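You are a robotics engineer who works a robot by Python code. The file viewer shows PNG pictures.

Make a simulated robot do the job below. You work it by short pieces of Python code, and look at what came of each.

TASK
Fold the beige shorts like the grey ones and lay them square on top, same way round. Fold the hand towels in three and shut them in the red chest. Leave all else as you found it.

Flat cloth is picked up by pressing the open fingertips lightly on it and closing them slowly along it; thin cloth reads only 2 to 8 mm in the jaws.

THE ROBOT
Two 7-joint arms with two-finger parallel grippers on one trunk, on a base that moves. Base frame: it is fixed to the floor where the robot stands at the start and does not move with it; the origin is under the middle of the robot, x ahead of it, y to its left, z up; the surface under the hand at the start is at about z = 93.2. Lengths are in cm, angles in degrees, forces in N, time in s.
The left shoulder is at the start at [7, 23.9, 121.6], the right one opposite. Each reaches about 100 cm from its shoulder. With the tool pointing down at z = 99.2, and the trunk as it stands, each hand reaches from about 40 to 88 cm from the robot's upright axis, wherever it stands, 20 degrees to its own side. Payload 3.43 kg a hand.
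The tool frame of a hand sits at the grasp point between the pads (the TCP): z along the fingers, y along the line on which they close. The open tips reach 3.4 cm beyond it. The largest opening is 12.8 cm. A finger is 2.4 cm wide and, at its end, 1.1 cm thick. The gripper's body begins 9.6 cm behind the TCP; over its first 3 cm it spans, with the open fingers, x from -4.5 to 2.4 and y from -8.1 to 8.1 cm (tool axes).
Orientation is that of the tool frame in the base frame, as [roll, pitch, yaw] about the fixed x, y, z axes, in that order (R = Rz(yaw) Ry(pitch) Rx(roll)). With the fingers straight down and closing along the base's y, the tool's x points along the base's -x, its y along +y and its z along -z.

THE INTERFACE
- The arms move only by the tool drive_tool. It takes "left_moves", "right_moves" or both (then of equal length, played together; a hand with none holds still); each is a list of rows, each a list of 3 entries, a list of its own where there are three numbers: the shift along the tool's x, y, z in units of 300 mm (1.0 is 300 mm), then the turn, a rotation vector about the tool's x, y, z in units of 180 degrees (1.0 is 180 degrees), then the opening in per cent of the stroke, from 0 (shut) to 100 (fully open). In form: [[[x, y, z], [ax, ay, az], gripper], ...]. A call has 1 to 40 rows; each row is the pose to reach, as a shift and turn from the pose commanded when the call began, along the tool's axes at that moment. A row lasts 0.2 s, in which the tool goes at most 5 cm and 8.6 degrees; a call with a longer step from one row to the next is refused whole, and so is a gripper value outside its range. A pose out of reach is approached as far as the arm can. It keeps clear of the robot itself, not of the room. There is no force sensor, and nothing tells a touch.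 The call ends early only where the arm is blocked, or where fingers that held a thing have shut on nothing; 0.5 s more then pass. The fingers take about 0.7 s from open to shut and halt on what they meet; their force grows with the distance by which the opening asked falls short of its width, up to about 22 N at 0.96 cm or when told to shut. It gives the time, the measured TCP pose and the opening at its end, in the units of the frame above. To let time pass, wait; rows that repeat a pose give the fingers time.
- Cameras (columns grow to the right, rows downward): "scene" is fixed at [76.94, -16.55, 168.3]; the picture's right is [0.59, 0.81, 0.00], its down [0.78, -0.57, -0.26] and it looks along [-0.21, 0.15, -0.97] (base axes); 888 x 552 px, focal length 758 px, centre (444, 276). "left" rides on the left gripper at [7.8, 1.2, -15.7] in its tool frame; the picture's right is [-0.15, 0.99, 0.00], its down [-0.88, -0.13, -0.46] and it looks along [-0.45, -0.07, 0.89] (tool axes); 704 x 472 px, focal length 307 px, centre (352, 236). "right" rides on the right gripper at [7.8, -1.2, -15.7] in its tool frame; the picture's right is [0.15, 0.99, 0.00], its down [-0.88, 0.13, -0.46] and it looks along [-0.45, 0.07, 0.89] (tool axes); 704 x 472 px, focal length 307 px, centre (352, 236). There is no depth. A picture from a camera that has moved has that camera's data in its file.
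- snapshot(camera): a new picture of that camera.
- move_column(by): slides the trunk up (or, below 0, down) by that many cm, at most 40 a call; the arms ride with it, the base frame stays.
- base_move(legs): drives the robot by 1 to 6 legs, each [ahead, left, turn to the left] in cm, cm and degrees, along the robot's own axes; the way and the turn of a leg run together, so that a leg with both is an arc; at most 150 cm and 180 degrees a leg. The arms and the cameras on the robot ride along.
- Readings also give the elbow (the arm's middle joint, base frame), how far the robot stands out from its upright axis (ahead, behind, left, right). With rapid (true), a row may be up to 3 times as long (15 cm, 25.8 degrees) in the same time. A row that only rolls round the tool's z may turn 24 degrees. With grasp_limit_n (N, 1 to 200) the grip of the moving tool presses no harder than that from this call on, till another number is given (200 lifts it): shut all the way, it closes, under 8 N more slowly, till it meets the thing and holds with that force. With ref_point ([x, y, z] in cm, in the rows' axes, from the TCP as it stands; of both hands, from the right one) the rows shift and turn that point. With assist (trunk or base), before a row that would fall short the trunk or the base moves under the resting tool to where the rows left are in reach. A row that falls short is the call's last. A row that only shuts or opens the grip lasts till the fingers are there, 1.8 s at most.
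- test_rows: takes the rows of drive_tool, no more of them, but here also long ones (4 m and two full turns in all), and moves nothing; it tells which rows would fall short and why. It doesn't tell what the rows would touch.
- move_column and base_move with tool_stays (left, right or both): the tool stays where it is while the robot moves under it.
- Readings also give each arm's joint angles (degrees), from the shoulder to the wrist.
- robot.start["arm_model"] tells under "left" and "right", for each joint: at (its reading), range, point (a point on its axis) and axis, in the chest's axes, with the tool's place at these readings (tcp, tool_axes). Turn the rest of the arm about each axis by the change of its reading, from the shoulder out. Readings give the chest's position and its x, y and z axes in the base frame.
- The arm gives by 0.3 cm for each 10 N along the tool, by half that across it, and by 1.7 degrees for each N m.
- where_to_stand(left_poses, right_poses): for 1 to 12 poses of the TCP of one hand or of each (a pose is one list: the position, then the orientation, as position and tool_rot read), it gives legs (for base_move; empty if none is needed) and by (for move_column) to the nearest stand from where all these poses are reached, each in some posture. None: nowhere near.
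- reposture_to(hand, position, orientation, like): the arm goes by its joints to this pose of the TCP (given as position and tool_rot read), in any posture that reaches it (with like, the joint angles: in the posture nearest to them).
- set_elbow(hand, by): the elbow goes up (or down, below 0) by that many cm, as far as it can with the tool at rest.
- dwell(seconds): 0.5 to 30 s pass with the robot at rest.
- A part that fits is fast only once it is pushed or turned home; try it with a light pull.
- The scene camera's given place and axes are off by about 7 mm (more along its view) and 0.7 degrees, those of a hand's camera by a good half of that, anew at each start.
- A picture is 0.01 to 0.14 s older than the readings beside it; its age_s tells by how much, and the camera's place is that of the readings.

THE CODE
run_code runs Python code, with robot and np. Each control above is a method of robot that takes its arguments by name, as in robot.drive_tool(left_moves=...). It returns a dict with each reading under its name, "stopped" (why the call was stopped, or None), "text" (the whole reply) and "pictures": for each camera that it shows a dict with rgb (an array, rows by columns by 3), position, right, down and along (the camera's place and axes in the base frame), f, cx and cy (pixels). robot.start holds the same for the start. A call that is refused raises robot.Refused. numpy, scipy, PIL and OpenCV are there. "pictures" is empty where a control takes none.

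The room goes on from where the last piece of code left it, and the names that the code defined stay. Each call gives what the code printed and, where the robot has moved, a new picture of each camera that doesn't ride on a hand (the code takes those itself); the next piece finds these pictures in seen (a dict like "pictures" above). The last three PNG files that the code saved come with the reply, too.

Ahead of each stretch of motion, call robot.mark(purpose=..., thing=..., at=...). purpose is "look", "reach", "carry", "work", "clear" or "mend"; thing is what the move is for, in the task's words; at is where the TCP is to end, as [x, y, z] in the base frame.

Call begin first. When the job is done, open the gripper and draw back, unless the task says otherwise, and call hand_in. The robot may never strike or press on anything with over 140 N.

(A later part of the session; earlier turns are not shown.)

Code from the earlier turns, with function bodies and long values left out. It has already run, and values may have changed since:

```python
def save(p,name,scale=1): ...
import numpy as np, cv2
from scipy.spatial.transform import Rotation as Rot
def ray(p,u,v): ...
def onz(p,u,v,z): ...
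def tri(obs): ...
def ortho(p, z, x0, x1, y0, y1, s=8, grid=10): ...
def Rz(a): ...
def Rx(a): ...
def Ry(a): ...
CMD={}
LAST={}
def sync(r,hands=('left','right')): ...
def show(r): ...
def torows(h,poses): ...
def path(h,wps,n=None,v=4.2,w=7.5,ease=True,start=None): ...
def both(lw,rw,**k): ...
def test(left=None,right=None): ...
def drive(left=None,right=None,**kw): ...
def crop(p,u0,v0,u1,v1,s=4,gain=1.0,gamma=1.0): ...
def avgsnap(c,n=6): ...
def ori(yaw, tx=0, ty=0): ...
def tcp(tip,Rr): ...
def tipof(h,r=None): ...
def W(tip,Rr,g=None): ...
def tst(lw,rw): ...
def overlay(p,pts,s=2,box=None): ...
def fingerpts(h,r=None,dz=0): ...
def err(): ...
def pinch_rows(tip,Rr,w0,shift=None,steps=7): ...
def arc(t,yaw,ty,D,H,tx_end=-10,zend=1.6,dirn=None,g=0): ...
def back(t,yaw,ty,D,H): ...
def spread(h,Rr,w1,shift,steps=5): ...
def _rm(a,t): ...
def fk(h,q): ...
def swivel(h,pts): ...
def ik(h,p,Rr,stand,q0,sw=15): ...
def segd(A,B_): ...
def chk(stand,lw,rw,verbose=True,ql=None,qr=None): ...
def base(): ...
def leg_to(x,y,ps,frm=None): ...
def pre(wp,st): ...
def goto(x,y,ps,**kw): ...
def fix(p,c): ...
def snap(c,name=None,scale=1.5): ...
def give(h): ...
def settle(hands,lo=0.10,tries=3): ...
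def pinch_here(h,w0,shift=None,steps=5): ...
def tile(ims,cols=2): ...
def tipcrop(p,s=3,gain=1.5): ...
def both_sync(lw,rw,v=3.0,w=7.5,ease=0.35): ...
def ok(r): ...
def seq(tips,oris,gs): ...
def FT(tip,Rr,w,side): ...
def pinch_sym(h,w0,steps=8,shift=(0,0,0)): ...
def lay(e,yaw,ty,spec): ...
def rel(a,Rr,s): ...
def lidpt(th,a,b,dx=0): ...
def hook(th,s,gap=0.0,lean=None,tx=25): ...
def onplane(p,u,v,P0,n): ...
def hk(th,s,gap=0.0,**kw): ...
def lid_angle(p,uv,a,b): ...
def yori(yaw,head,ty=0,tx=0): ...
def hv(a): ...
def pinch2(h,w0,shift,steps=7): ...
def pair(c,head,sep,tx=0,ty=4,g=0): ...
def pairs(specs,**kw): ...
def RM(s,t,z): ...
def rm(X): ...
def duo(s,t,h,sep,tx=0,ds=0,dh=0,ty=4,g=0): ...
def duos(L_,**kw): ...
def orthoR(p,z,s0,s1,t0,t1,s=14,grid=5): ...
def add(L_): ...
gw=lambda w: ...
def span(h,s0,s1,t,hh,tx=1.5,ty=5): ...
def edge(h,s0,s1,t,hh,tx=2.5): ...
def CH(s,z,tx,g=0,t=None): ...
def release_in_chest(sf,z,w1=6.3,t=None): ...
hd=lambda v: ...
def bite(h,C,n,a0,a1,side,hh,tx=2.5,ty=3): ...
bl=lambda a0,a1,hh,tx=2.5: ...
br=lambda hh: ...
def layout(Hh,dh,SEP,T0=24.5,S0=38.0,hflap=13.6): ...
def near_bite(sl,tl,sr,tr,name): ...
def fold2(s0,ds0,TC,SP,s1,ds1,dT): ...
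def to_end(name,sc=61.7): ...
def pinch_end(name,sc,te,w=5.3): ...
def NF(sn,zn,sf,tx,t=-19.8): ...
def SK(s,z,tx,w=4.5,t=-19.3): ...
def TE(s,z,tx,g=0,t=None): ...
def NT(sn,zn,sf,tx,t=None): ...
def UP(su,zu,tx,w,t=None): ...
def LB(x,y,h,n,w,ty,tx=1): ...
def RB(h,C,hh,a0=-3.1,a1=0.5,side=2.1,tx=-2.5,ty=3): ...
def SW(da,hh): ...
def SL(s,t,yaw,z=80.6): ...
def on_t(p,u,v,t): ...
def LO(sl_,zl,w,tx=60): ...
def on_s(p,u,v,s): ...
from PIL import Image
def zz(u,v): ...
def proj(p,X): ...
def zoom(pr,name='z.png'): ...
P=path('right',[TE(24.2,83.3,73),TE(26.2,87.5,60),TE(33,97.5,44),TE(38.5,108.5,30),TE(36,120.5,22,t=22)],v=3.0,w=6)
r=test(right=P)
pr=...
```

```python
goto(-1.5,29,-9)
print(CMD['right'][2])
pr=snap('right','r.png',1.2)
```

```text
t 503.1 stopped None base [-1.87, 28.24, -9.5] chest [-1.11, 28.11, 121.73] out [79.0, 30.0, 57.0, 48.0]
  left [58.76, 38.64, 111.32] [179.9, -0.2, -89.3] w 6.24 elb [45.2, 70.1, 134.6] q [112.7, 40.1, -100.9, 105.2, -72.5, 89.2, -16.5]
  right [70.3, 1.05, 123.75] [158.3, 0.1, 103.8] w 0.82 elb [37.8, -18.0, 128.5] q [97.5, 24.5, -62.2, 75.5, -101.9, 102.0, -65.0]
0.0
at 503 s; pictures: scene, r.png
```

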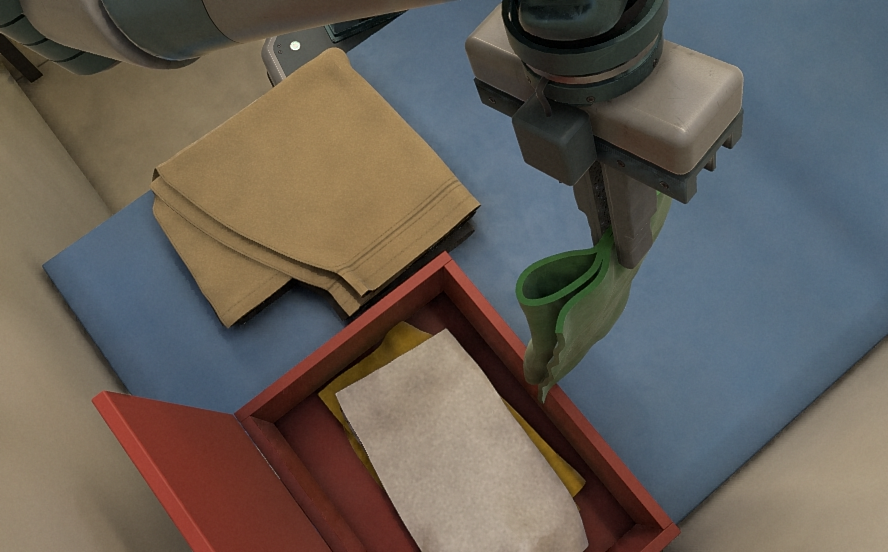

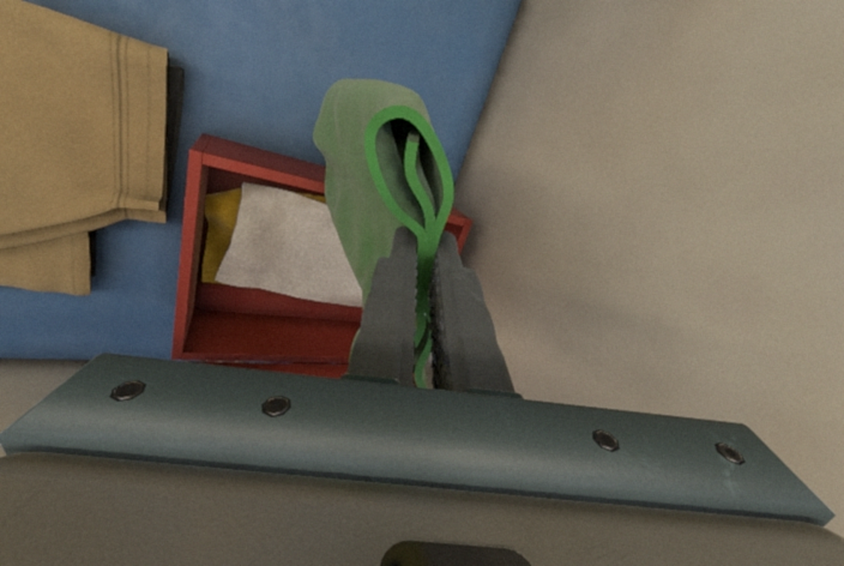

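```python
P=path('right',[CH(80,120.3,30,t=-14),CH(86.3,117,35),CH(88.0,113,35)],v=2.6)
r=test(right=P)
if ok(r):
    drive(right=P)
    pr=snap('right','r.png',1.5); ps=snap('scene','s.png',1.5)
```

```text
every row is in reach
t 509.6 stopped None base [-1.87, 28.23, -9.5] chest [-1.13, 28.11, 121.73] out [97.0, 30.0, 57.0, 43.0]
  left [58.69, 38.66, 111.38] [179.9, -0.2, -89.3] w 6.24 elb [45.2, 70.1, 134.6] q [112.7, 40.1, -100.9, 105.3, -72.5, 89.2, -16.4]
  right [86.57, -13.29, 115.84] [145.3, 0.0, 92.6] w 0.82 elb [40.1, -14.4, 125.9] q [93.8, 18.9, -64.5, 37.4, -112.0, 73.8, -86.2]
at 510 s; pictures: scene, r.png, s.png
```

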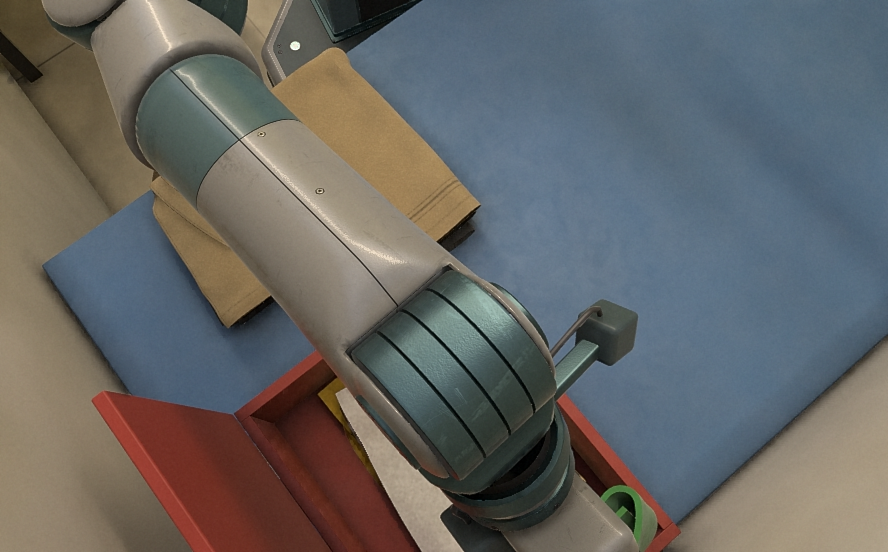

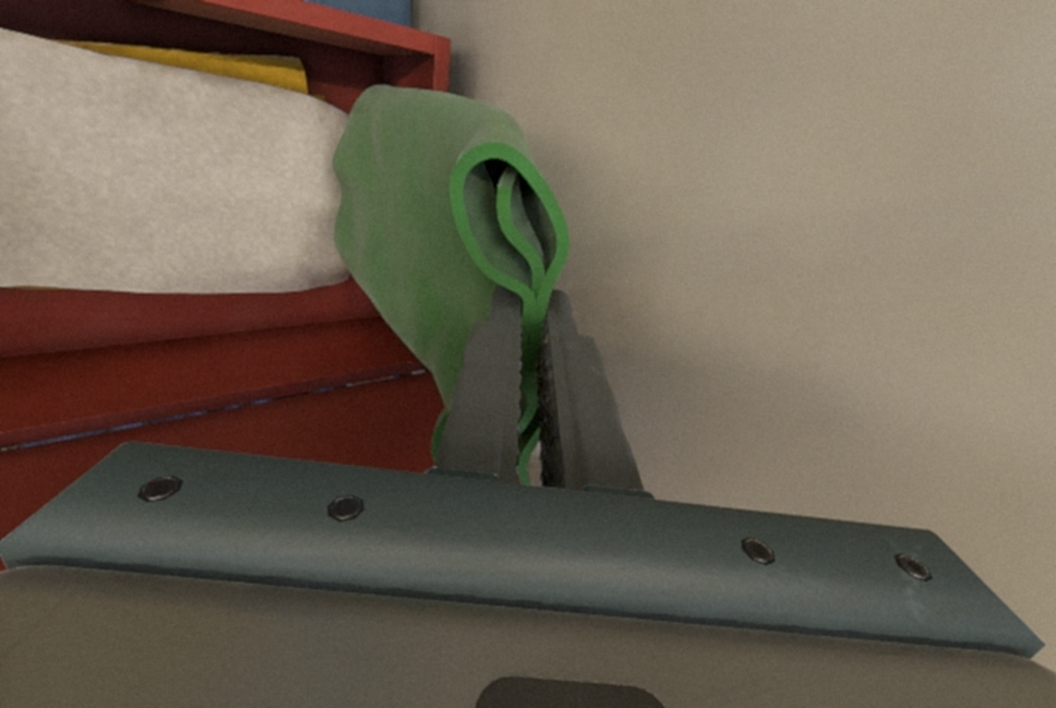

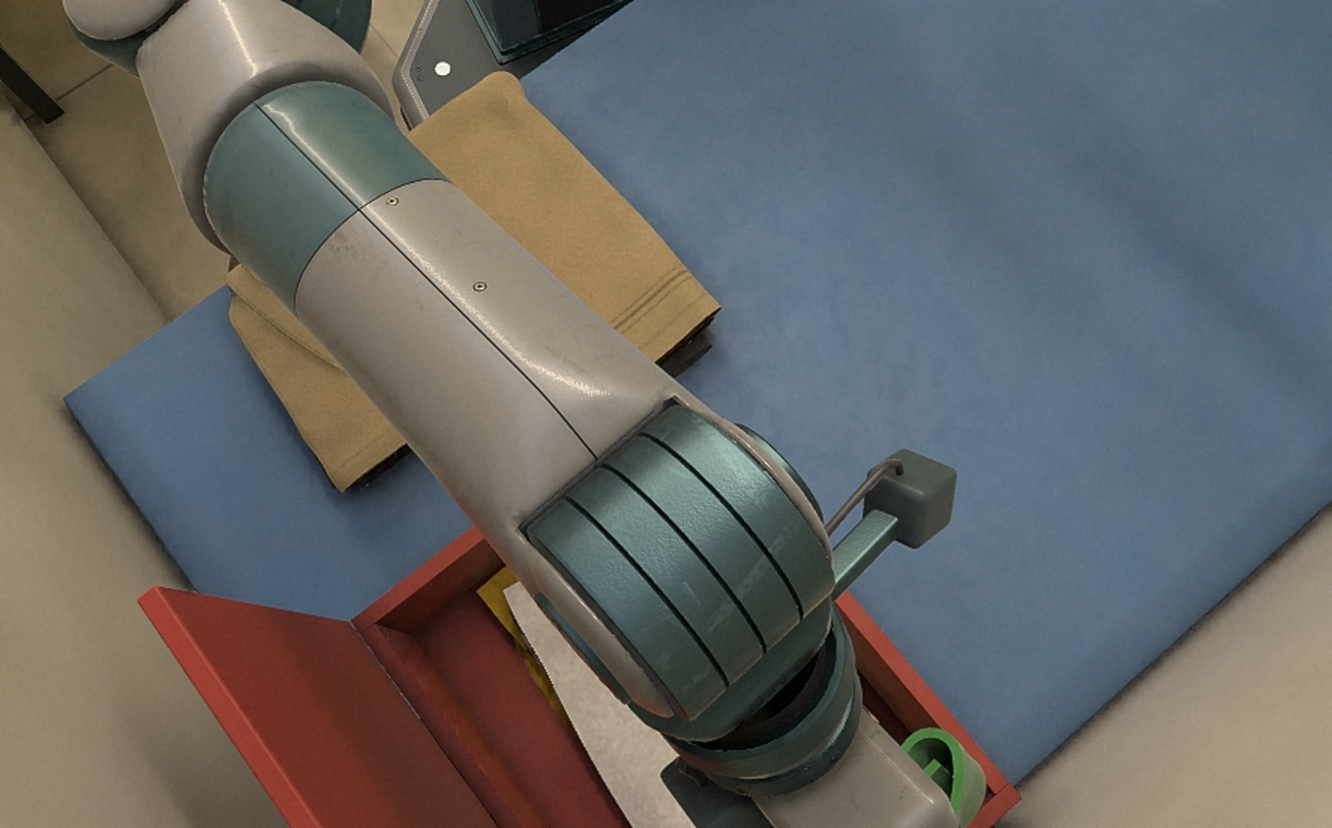

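```python
for q in [(375,87),(348,120),(335,155),(340,200),(337,245),(352,275)]:
    print(q,[np.round(rm(onz(pr,q[0]/1.5,q[1]/1.5,z)),1).tolist() for z in (86.5,87.6,89)])
print('white')
for q in [(310,97),(345,112),(345,280),(280,293),(100,290),(100,52),(200,72)]:
    print(q,[np.round(rm(onz(pr,q[0]/1.5,q[1]/1.5,z)),1).tolist() for z in (84,85.5)])
print('corner',[np.round(rm(onz(pr,q[0]/1.5,q[1]/1.5,z)),1).tolist() for q,z in [((449,36),92.2),((434,52),92.2),((382,83),81.2)]])
```

```text
(375, 87) [[89.9, -8.9, 86.5], [89.5, -8.9, 87.6], [89.0, -8.9, 89.0]]
(348, 120) [[87.7, -11.5, 86.5], [87.4, -11.4, 87.6], [87.0, -11.4, 89.0]]
(335, 155) [[86.6, -14.2, 86.5], [86.4, -14.0, 87.6], [86.0, -13.9, 89.0]]
(340, 200) [[86.9, -17.7, 86.5], [86.6, -17.5, 87.6], [86.3, -17.2, 89.0]]
(337, 245) [[86.5, -21.5, 86.5], [86.3, -21.2, 87.6], [85.9, -20.8, 89.0]]
(352, 275) [[87.8, -24.3, 86.5], [87.4, -23.9, 87.6], [87.0, -23.4, 89.0]]
white
(310, 97) [[85.6, -10.3, 84.0], [85.2, -10.3, 85.5]]
(345, 112) [[88.2, -11.1, 84.0], [87.8, -11.0, 85.5]]
(345, 280) [[87.8, -25.7, 84.0], [87.4, -25.1, 85.5]]
(280, 293) [[82.1, -26.6, 84.0], [81.9, -26.0, 85.5]]
(100, 290) [[70.1, -25.4, 84.0], [70.3, -24.8, 85.5]]
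(100, 52) [[73.3, -9.6, 84.0], [73.3, -9.6, 85.5]]
(200, 72) [[78.4, -9.8, 84.0], [78.4, -9.8, 85.5]]
corner [[93.2, -4.9, 92.2], [92.1, -6.1, 92.2], [92.3, -8.4, 81.2]]
at 510 s; pictures: none, as the robot has not moved
```

```python
P=path('right',[CH(87.8,110.3,35),CH(87.4,108.7,35),CH(85.0,106.4,33),CH(75.3,97.1,24),CH(67.8,89.8,16),CH(65.7,88.0,14)],v=2.2)
print(len(P)); r=test(right=P)
if ok(r):
    drive(right=P)
    pr=snap('right','r.png',1.5)
```

```text
17
every row is in reach
t 515.4 stopped None base [-1.87, 28.23, -9.5] chest [-1.2, 28.07, 121.72] out [78.0, 30.0, 57.0, 59.0]
  left [58.68, 38.61, 111.38] [179.9, -0.2, -89.4] w 6.24 elb [45.2, 70.1, 134.6] q [112.7, 40.1, -100.9, 105.2, -72.5, 89.2, -16.5]
  right [65.44, -14.26, 91.37] [166.1, -0.2, 92.3] w 0.82 elb [28.5, -28.2, 111.7] q [70.7, 42.5, -68.8, 84.9, -111.2, 83.7, -62.8]
at 515 s; pictures: scene, r.png
```

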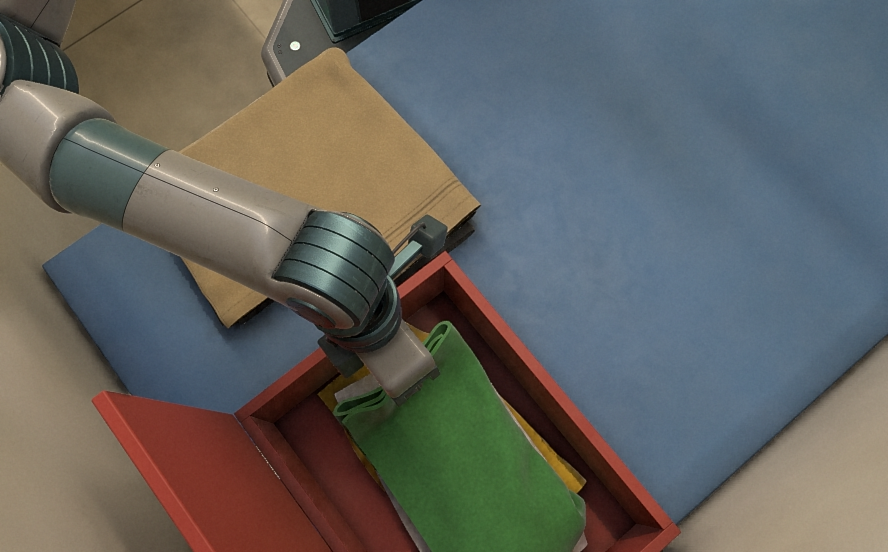

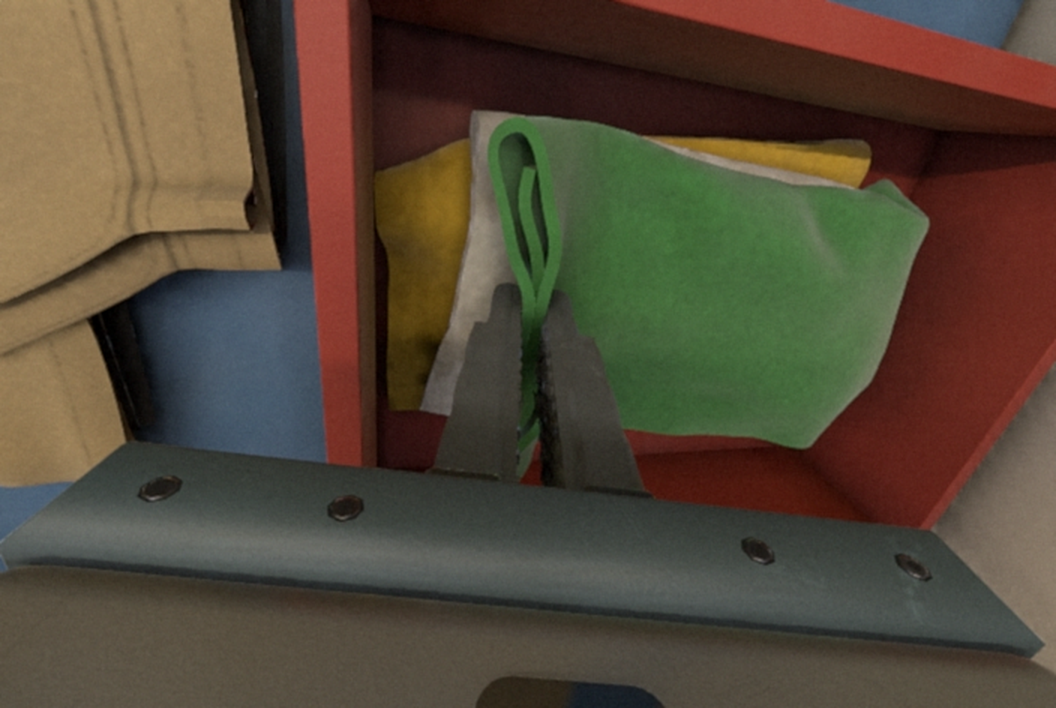

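```python
ps=seen['scene']
def zoom2(p,box,k,name,g=0.7):
    x0,y0,x1,y1=box
    im=Image.fromarray(p['rgb'][y0:y1,x0:x1]).resize(((x1-x0)*k,(y1-y0)*k),Image.BICUBIC)
    a=np.asarray(im).astype(float); a=255*(a/255)**g
    Image.fromarray(a.astype('uint8')).save(name)
zoom2(pr,(420,70,660,330),4,'z.png')
zoom2(ps,(300,300,660,552),4,'z2.png')
for q in [(890,181),(928,222),(893,300),(868,385),(808,447),(750,438),(640,430),(860,190),(700,160)]:
    print(q,[np.round(rm(onz(pr,q[0]/1.5,q[1]/1.5,z)),1).tolist() for z in (84.5,86,87.5)])
```

```text
(890, 181) [[86.8, -9.5, 84.5], [84.9, -9.5, 86.0], [83.1, -9.5, 87.5]]
(928, 222) [[91.2, -11.4, 84.5], [89.0, -11.2, 86.0], [86.9, -11.1, 87.5]]
(893, 300) [[91.7, -16.5, 84.5], [89.5, -16.0, 86.0], [87.4, -15.5, 87.5]]
(868, 385) [[93.7, -23.1, 84.5], [91.4, -22.2, 86.0], [89.1, -21.2, 87.5]]
(808, 447) [[91.1, -28.8, 84.5], [88.9, -27.5, 86.0], [86.8, -26.2, 87.5]]
(750, 438) [[85.1, -27.7, 84.5], [83.3, -26.4, 86.0], [81.6, -25.2, 87.5]]
(640, 430) [[75.7, -26.6, 84.5], [74.6, -25.4, 86.0], [73.5, -24.2, 87.5]]
(860, 190) [[84.9, -10.2, 84.5], [83.2, -10.1, 86.0], [81.5, -10.1, 87.5]]
(700, 160) [[74.3, -9.9, 84.5], [73.3, -9.9, 86.0], [72.3, -9.8, 87.5]]
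at 515 s; pictures: z.png, z2.png
```

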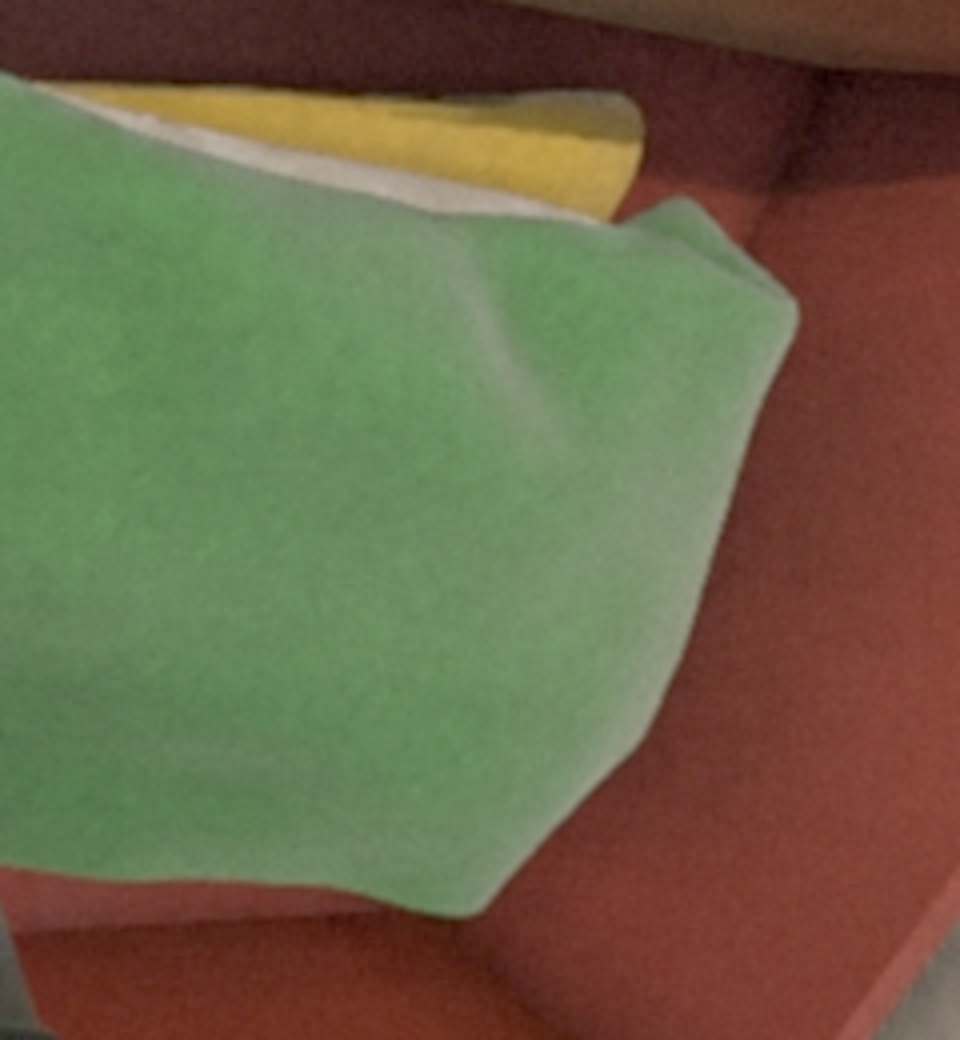

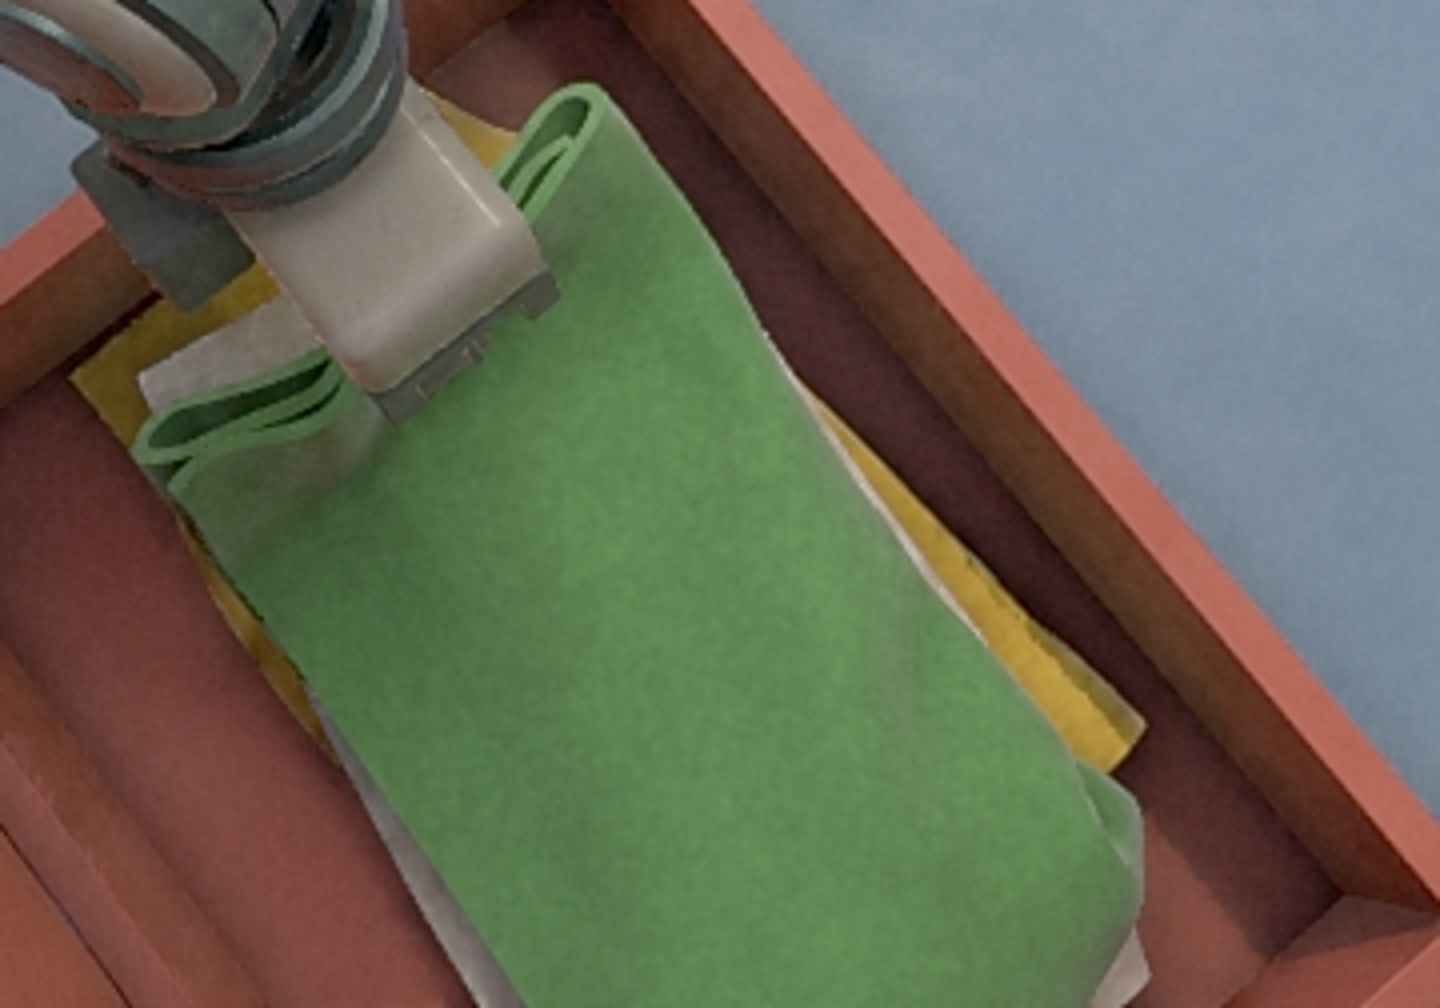

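```python
psf=fix(ps,'scene')
def T2(a,b):
    r_=tri(pr,(a[0]/1.5,a[1]/1.5),psf,(300+b[0]/4,300+b[1]/4)) if False else None
try:
    print(tri((pr,890/1.5,181/1.5),(psf,583.8,500)))
except Exception as e: print(e)
zoom2(ps,(520,460,620,552),10,'z2.png',0.8)
zoom2(pr,(540,100,640,200),10,'z.png',0.8)
```

```text
tri() takes 1 positional argument but 2 were given
at 515 s; pictures: z2.png, z.png
```

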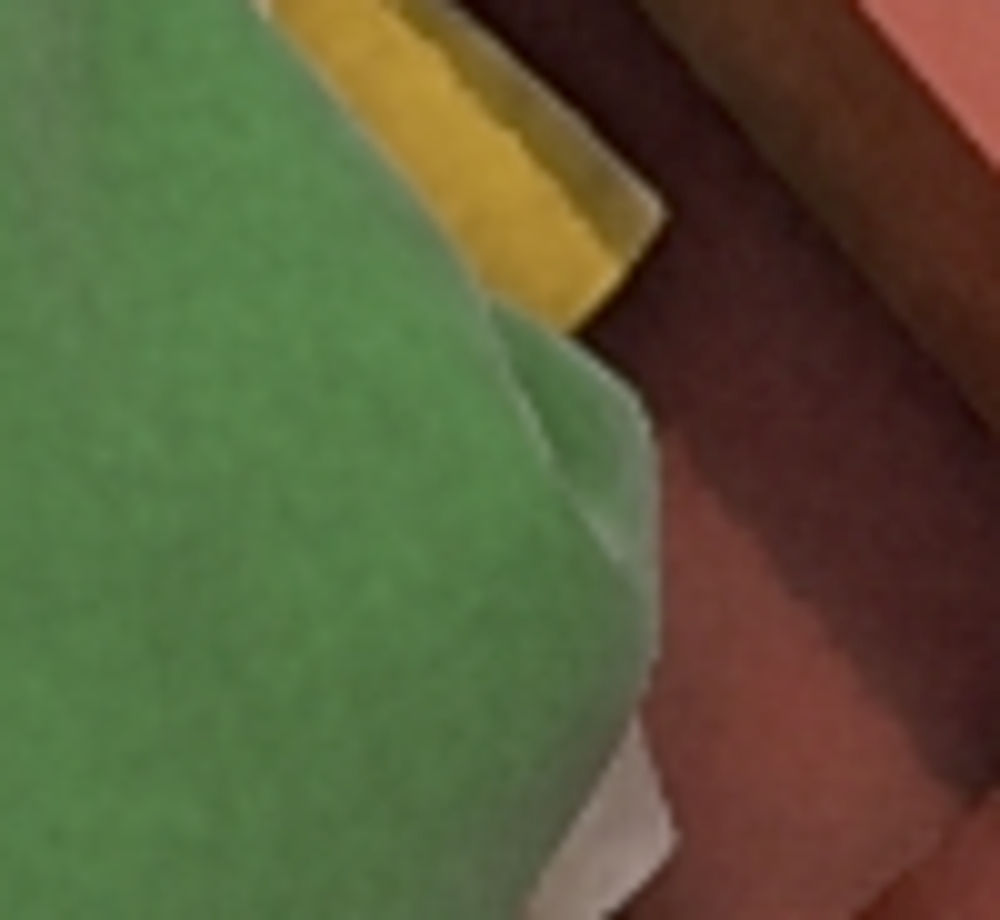

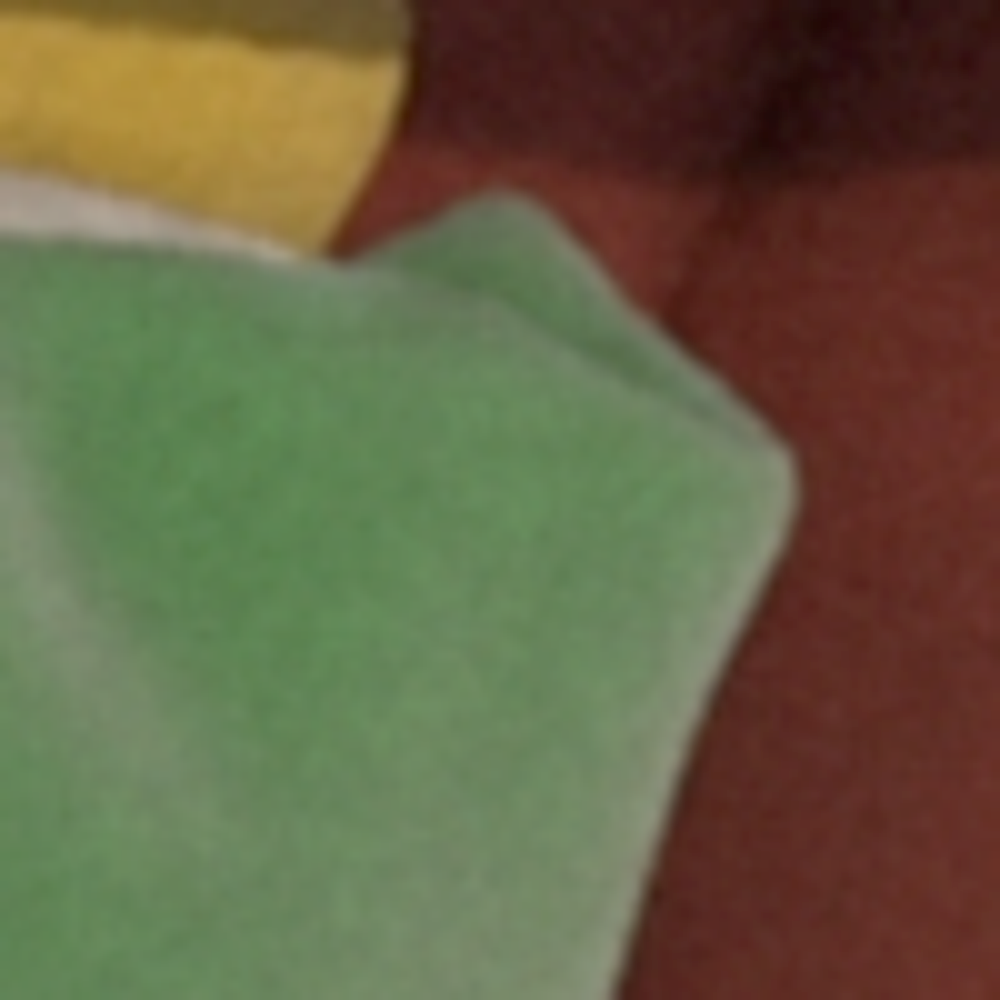

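```python
for nm,a,b in [('corner',(540+51,100+19.5),(520+64,460+40)),('bend',(540+79,100+48),(520+65,460+62)),('yellow corner',(540+40,100-4),(520+66,460+21))]:
    x,e=tri([(pr,*a),(psf,*b)]); print(nm,np.round(rm(x),1),e)
print('white corner',[np.round(rm(onz(psf,587.5,543.5,z)),1).tolist() for z in (82,83,84,85)])
print('green end',[np.round(rm(onz(psf,u,v,z)),1).tolist() for z in (86,88) for u,v in ((584,530),(573,551))])
```

```text
corner [87.  -9.4 84. ] [0.05, 0.05]
bend [ 88.4 -11.1  86.5] [0.11, 0.11]
yellow corner [85.8 -7.8 83.1] [0.03, 0.03]
white corner [[90.9, -11.7, 82.0], [90.7, -11.8, 83.0], [90.6, -11.9, 84.0], [90.4, -12.0, 85.0]]
green end [[89.0, -11.5, 86.0], [89.8, -13.8, 86.0], [88.7, -11.7, 88.0], [89.5, -13.9, 88.0]]
at 515 s; pictures: none, as the robot has not moved
```

```python
robot.mark(purpose='mend',thing='green hand towel',at=[round(float(v),1) for v in CH(65.9,88.0,14)[0]])
P=path('right',[CH(67.8,90.0,16),CH(75.5,97.8,24),CH(85.0,107.3,33),CH(88.0,111.8,35),CH(89.6,112.0,35)],v=2.8)
print(len(P)); r=test(right=P)
if ok(r):
    drive(right=P)
    pr=snap('right','r.png',1.5)
```

```text
14
every row is in reach
t 519.7 stopped None base [-1.87, 28.23, -9.5] chest [-1.13, 28.1, 121.72] out [99.0, 30.0, 57.0, 40.0]
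  left [58.69, 38.65, 111.38] [179.9, -0.2, -89.4] w 6.24 elb [45.2, 70.1, 134.6] q [112.7, 40.1, -100.8, 105.3, -72.5, 89.2, -16.4]
  right [88.08, -13.22, 114.87] [145.0, 0.3, 92.6] w 0.82 elb [41.1, -11.8, 126.3] q [94.3, 15.2, -64.2, 28.9, -112.0, 71.1, -90.7]
at 520 s; pictures: scene, r.png
```

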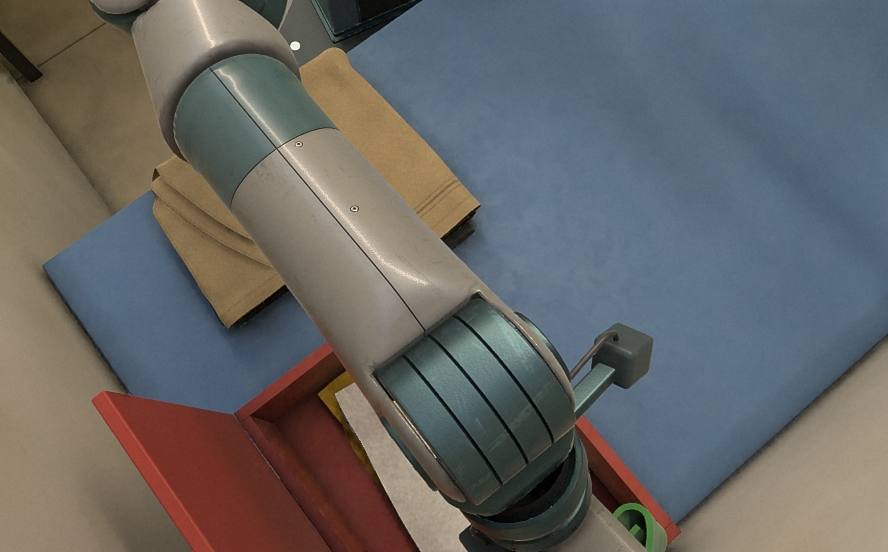

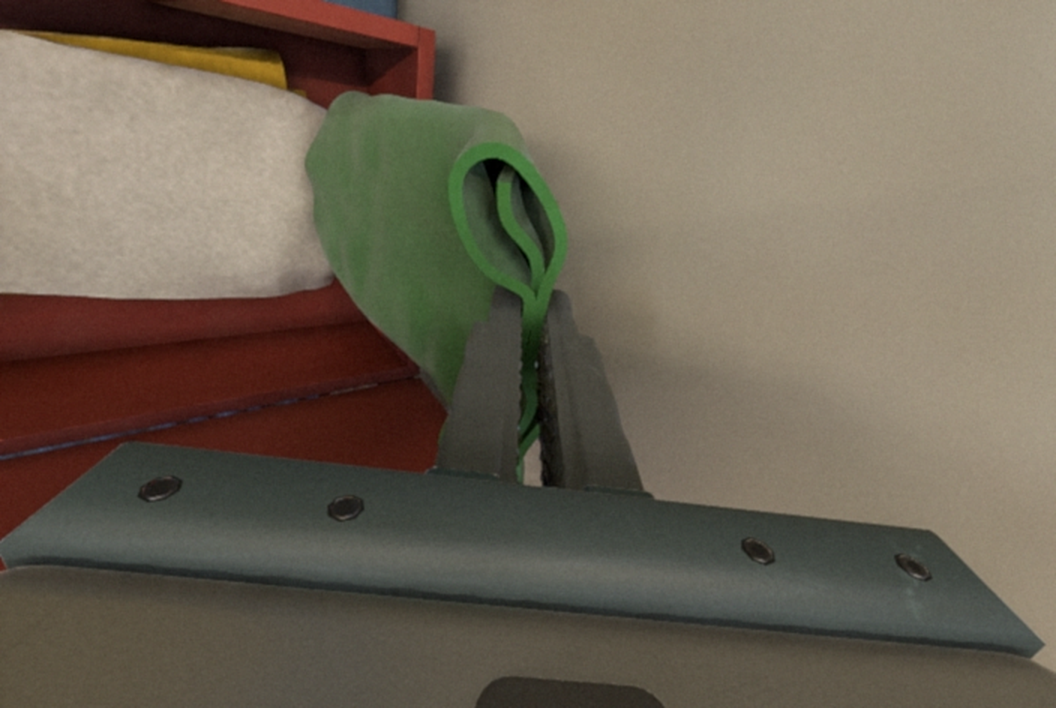

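```python
for q in [(348,92),(325,115),(306,158),(314,200),(320,240),(335,278)]:
    print(q,[np.round(rm(onz(pr,q[0]/1.5,q[1]/1.5,z)),1).tolist() for z in (85.5,86.6,88)])
zoom2(pr,(160,30,380,290),4,'z.png',0.8)
```

```text
(348, 92) [[89.4, -9.7, 85.5], [89.1, -9.7, 86.6], [88.7, -9.6, 88.0]]
(325, 115) [[87.7, -11.5, 85.5], [87.4, -11.4, 86.6], [87.1, -11.3, 88.0]]
(306, 158) [[86.1, -14.7, 85.5], [85.9, -14.6, 86.6], [85.6, -14.4, 88.0]]
(314, 200) [[86.5, -17.9, 85.5], [86.3, -17.7, 86.6], [86.0, -17.4, 88.0]]
(320, 240) [[86.8, -21.2, 85.5], [86.6, -20.9, 86.6], [86.3, -20.5, 88.0]]
(335, 278) [[87.9, -24.7, 85.5], [87.6, -24.3, 86.6], [87.3, -23.7, 88.0]]
at 520 s; pictures: z.png
```

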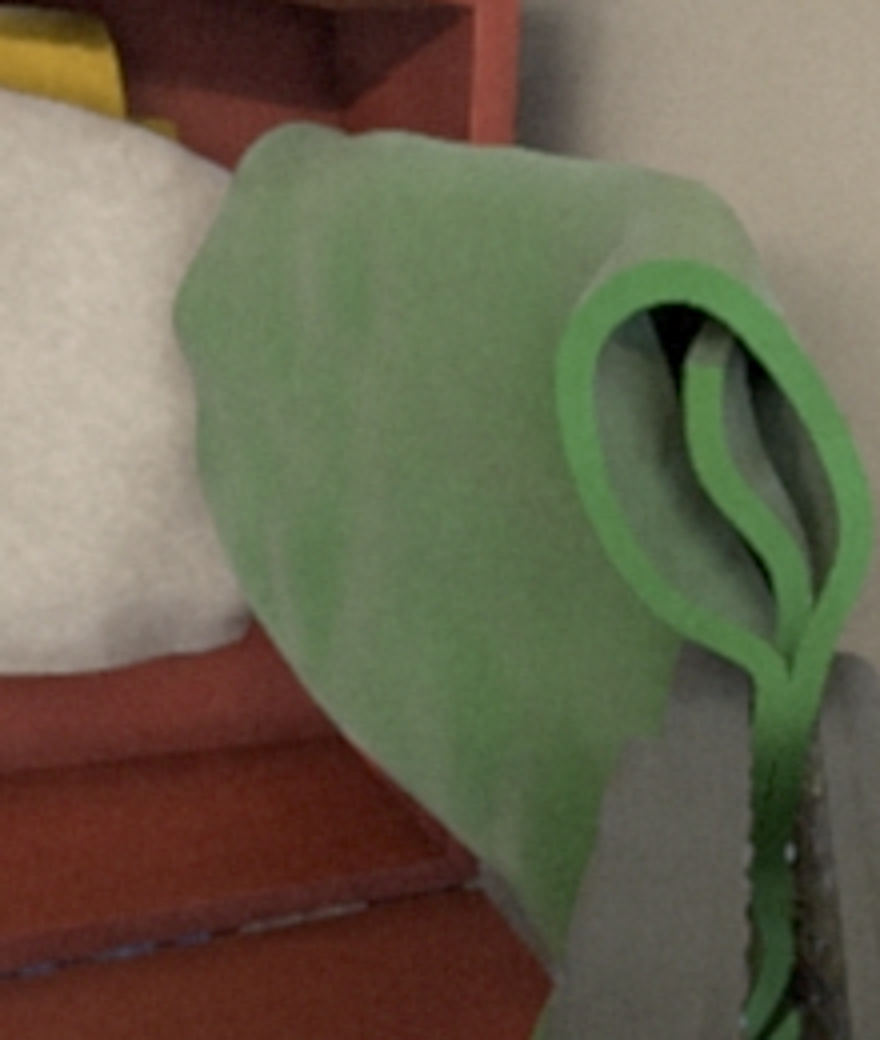

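```python
Rn=Rot.from_euler('xyz',[145.0,0.3,92.6],degrees=True); pn=np.array([88.08,-13.22,114.87])
def campose(p,pos,rot):
    R=Rot.from_euler('xyz',rot,degrees=True); Q=dict(p)
    Q['position']=np.array(pos)+R.apply(Rn.inv().apply(p['position']-pn))
    for k in ('right','down','along'): Q[k]=R.apply(Rn.inv().apply(p[k]))
    return Q,np.array(pos)+R.apply([0,0,3.4])
Q,tp=campose(pr,[70.3,1.05,123.75],[158.3,0.1,103.8]); print(tp)
for q in [(335,80),(316,105),(314,130),(325,160),(326,200),(400,95)]:
    print(q,[np.round(Rz(-13.8).apply(onz(Q,q[0]/1.2,q[1]/1.2,tp[2]-L)-tp),1).tolist() for L in (25.4,27)])
# scene view of the free-hanging end
for q in [(545,402),(527,372),(537,385)]:
    print('scene',q,[np.round(Rz(-13.8).apply(onz(psf,q[0],q[1],tp[2]-L)-tp),1).tolist() for L in (24,25.4,27)])
print(rm(tipof(LAST,'right')) if False else '')
```

```text
[ 71.52   1.34 120.59]
(335, 80) [[-0.7, 7.6, -25.4], [-0.5, 7.6, -27.0]]
(316, 105) [[-2.6, 5.1, -25.4], [-2.3, 5.0, -27.0]]
(314, 130) [[-2.7, 2.6, -25.4], [-2.5, 2.5, -27.0]]
(325, 160) [[-1.5, -0.3, -25.4], [-1.3, -0.6, -27.0]]
(326, 200) [[-1.3, -4.8, -25.4], [-1.0, -5.3, -27.0]]
(400, 95) [[6.3, 7.2, -25.4], [6.8, 7.2, -27.0]]
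scene (545, 402) [[3.7, -7.1, -24.0], [3.7, -6.9, -25.4], [3.8, -6.6, -27.0]]
scene (527, 372) [[0.6, -6.0, -24.0], [0.6, -5.8, -25.4], [0.6, -5.5, -27.0]]
scene (537, 385) [[2.1, -6.4, -24.0], [2.1, -6.1, -25.4], [2.1, -5.9, -27.0]]
at 520 s; pictures: none, as the robot has not moved
```

```python
P=path('right',[CH(90.0,114.6,35)],v=1.0)
print(len(P)); r=test(right=P)
if ok(r):
    drive(right=P)
    pr=snap('right','r.png',1.5)
    zoom2(pr,(160,30,380,290),4,'z.png',0.8)
```

```text
3
every row is in reach
t 522.1 stopped None base [-1.87, 28.23, -9.5] chest [-1.11, 28.14, 121.6] out [99.0, 30.0, 57.0, 36.0]
  left [58.7, 38.68, 111.37] [179.9, -0.2, -89.4] w 6.24 elb [45.2, 70.1, 134.6] q [112.8, 40.1, -100.8, 105.2, -72.4, 89.3, -16.4]
  right [88.59, -13.23, 117.47] [145.1, 0.2, 92.6] w 0.82 elb [42.1, -6.6, 130.2] q [100.2, 8.3, -72.1, 11.4, -101.5, 68.9, -100.0]
at 522 s; pictures: scene, r.png, z.png
```

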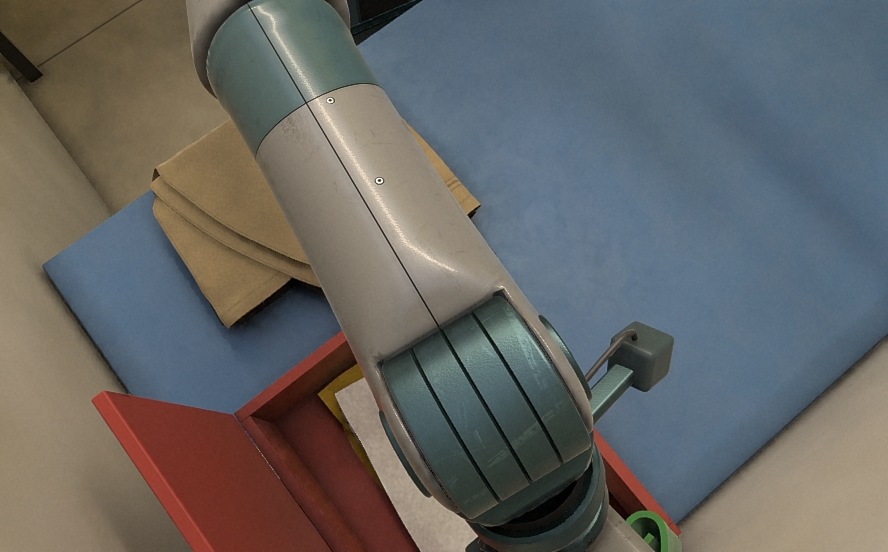

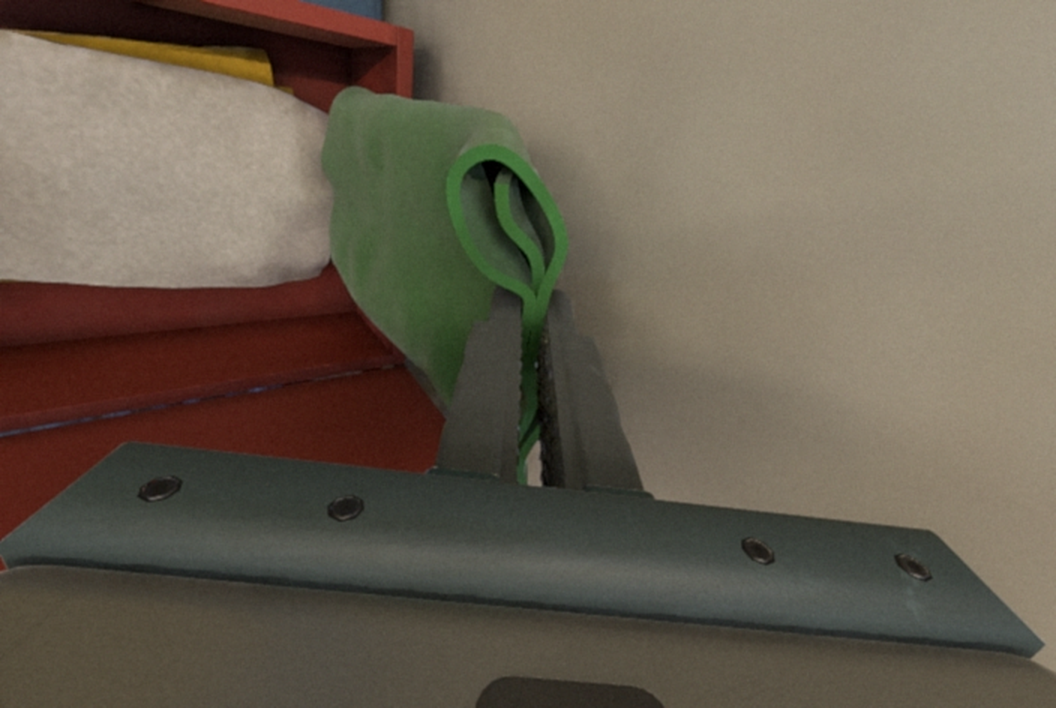

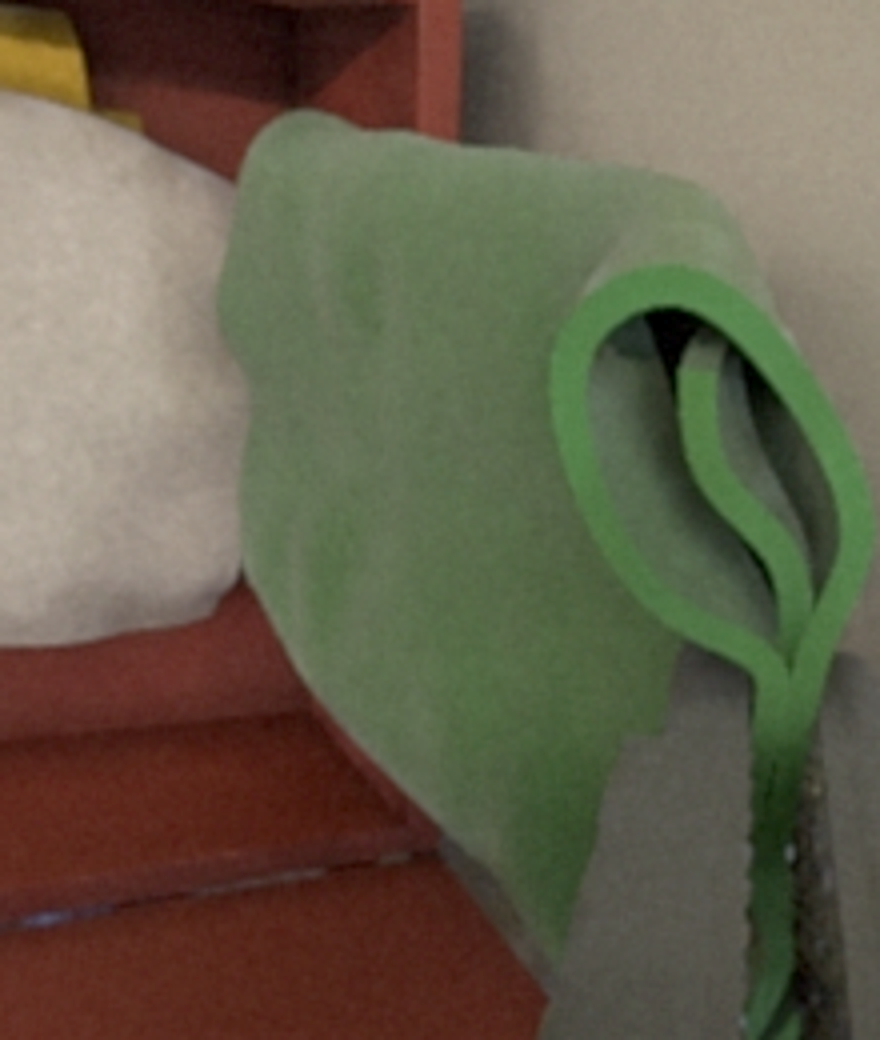

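```python
for q in [(352,87),(330,110),(322,160),(332,190),(330,240),(335,268)]:
    print(q,[np.round(rm(onz(pr,q[0]/1.5,q[1]/1.5,z)),1).tolist() for z in (88,89.2)])
print('white',[np.round(rm(onz(pr,q[0]/1.5,q[1]/1.5,z)),1).tolist() for q in [(327,113),(322,273),(290,95)] for z in (83.5,85)])
```

```text
(352, 87) [[90.2, -9.3, 88.0], [89.9, -9.3, 89.2]]
(330, 110) [[88.5, -11.1, 88.0], [88.2, -11.1, 89.2]]
(322, 160) [[87.8, -14.8, 88.0], [87.5, -14.6, 89.2]]
(332, 190) [[88.5, -17.1, 88.0], [88.2, -16.8, 89.2]]
(330, 240) [[88.1, -21.2, 88.0], [87.8, -20.9, 89.2]]
(335, 268) [[88.4, -23.8, 88.0], [88.1, -23.4, 89.2]]
white [[89.4, -11.6, 83.5], [89.1, -11.5, 85.0], [88.3, -25.8, 83.5], [88.0, -25.3, 85.0], [86.6, -10.6, 83.5], [86.3, -10.6, 85.0]]
at 522 s; pictures: none, as the robot has not moved
```

```python
P=path('right',[CH(90.0,111.2,35),CH(89.3,110.5,35),CH(86.5,110.1,35),CH(83.5,109.3,34)],v=1.4)
print(len(P)); r=test(right=P)
if ok(r):
    drive(right=P)
    pr=snap('right','r.png',1.5)
    zoom2(pr,(160,30,380,290),4,'z.png',0.8)
```

```text
9
every row is in reach
t 525.2 stopped None base [-1.87, 28.23, -9.5] chest [-1.14, 28.1, 121.6] out [93.0, 30.0, 57.0, 51.0]
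  left [58.71, 38.64, 111.35] [179.9, -0.2, -89.4] w 6.24 elb [45.2, 70.1, 134.6] q [112.8, 40.1, -100.8, 105.2, -72.4, 89.3, -16.5]
  right [82.03, -13.47, 112.21] [145.8, -0.2, 92.3] w 0.82 elb [36.2, -21.4, 123.9] q [92.1, 30.0, -74.8, 59.0, -106.6, 71.7, -73.1]
at 525 s; pictures: scene, r.png, z.png
```

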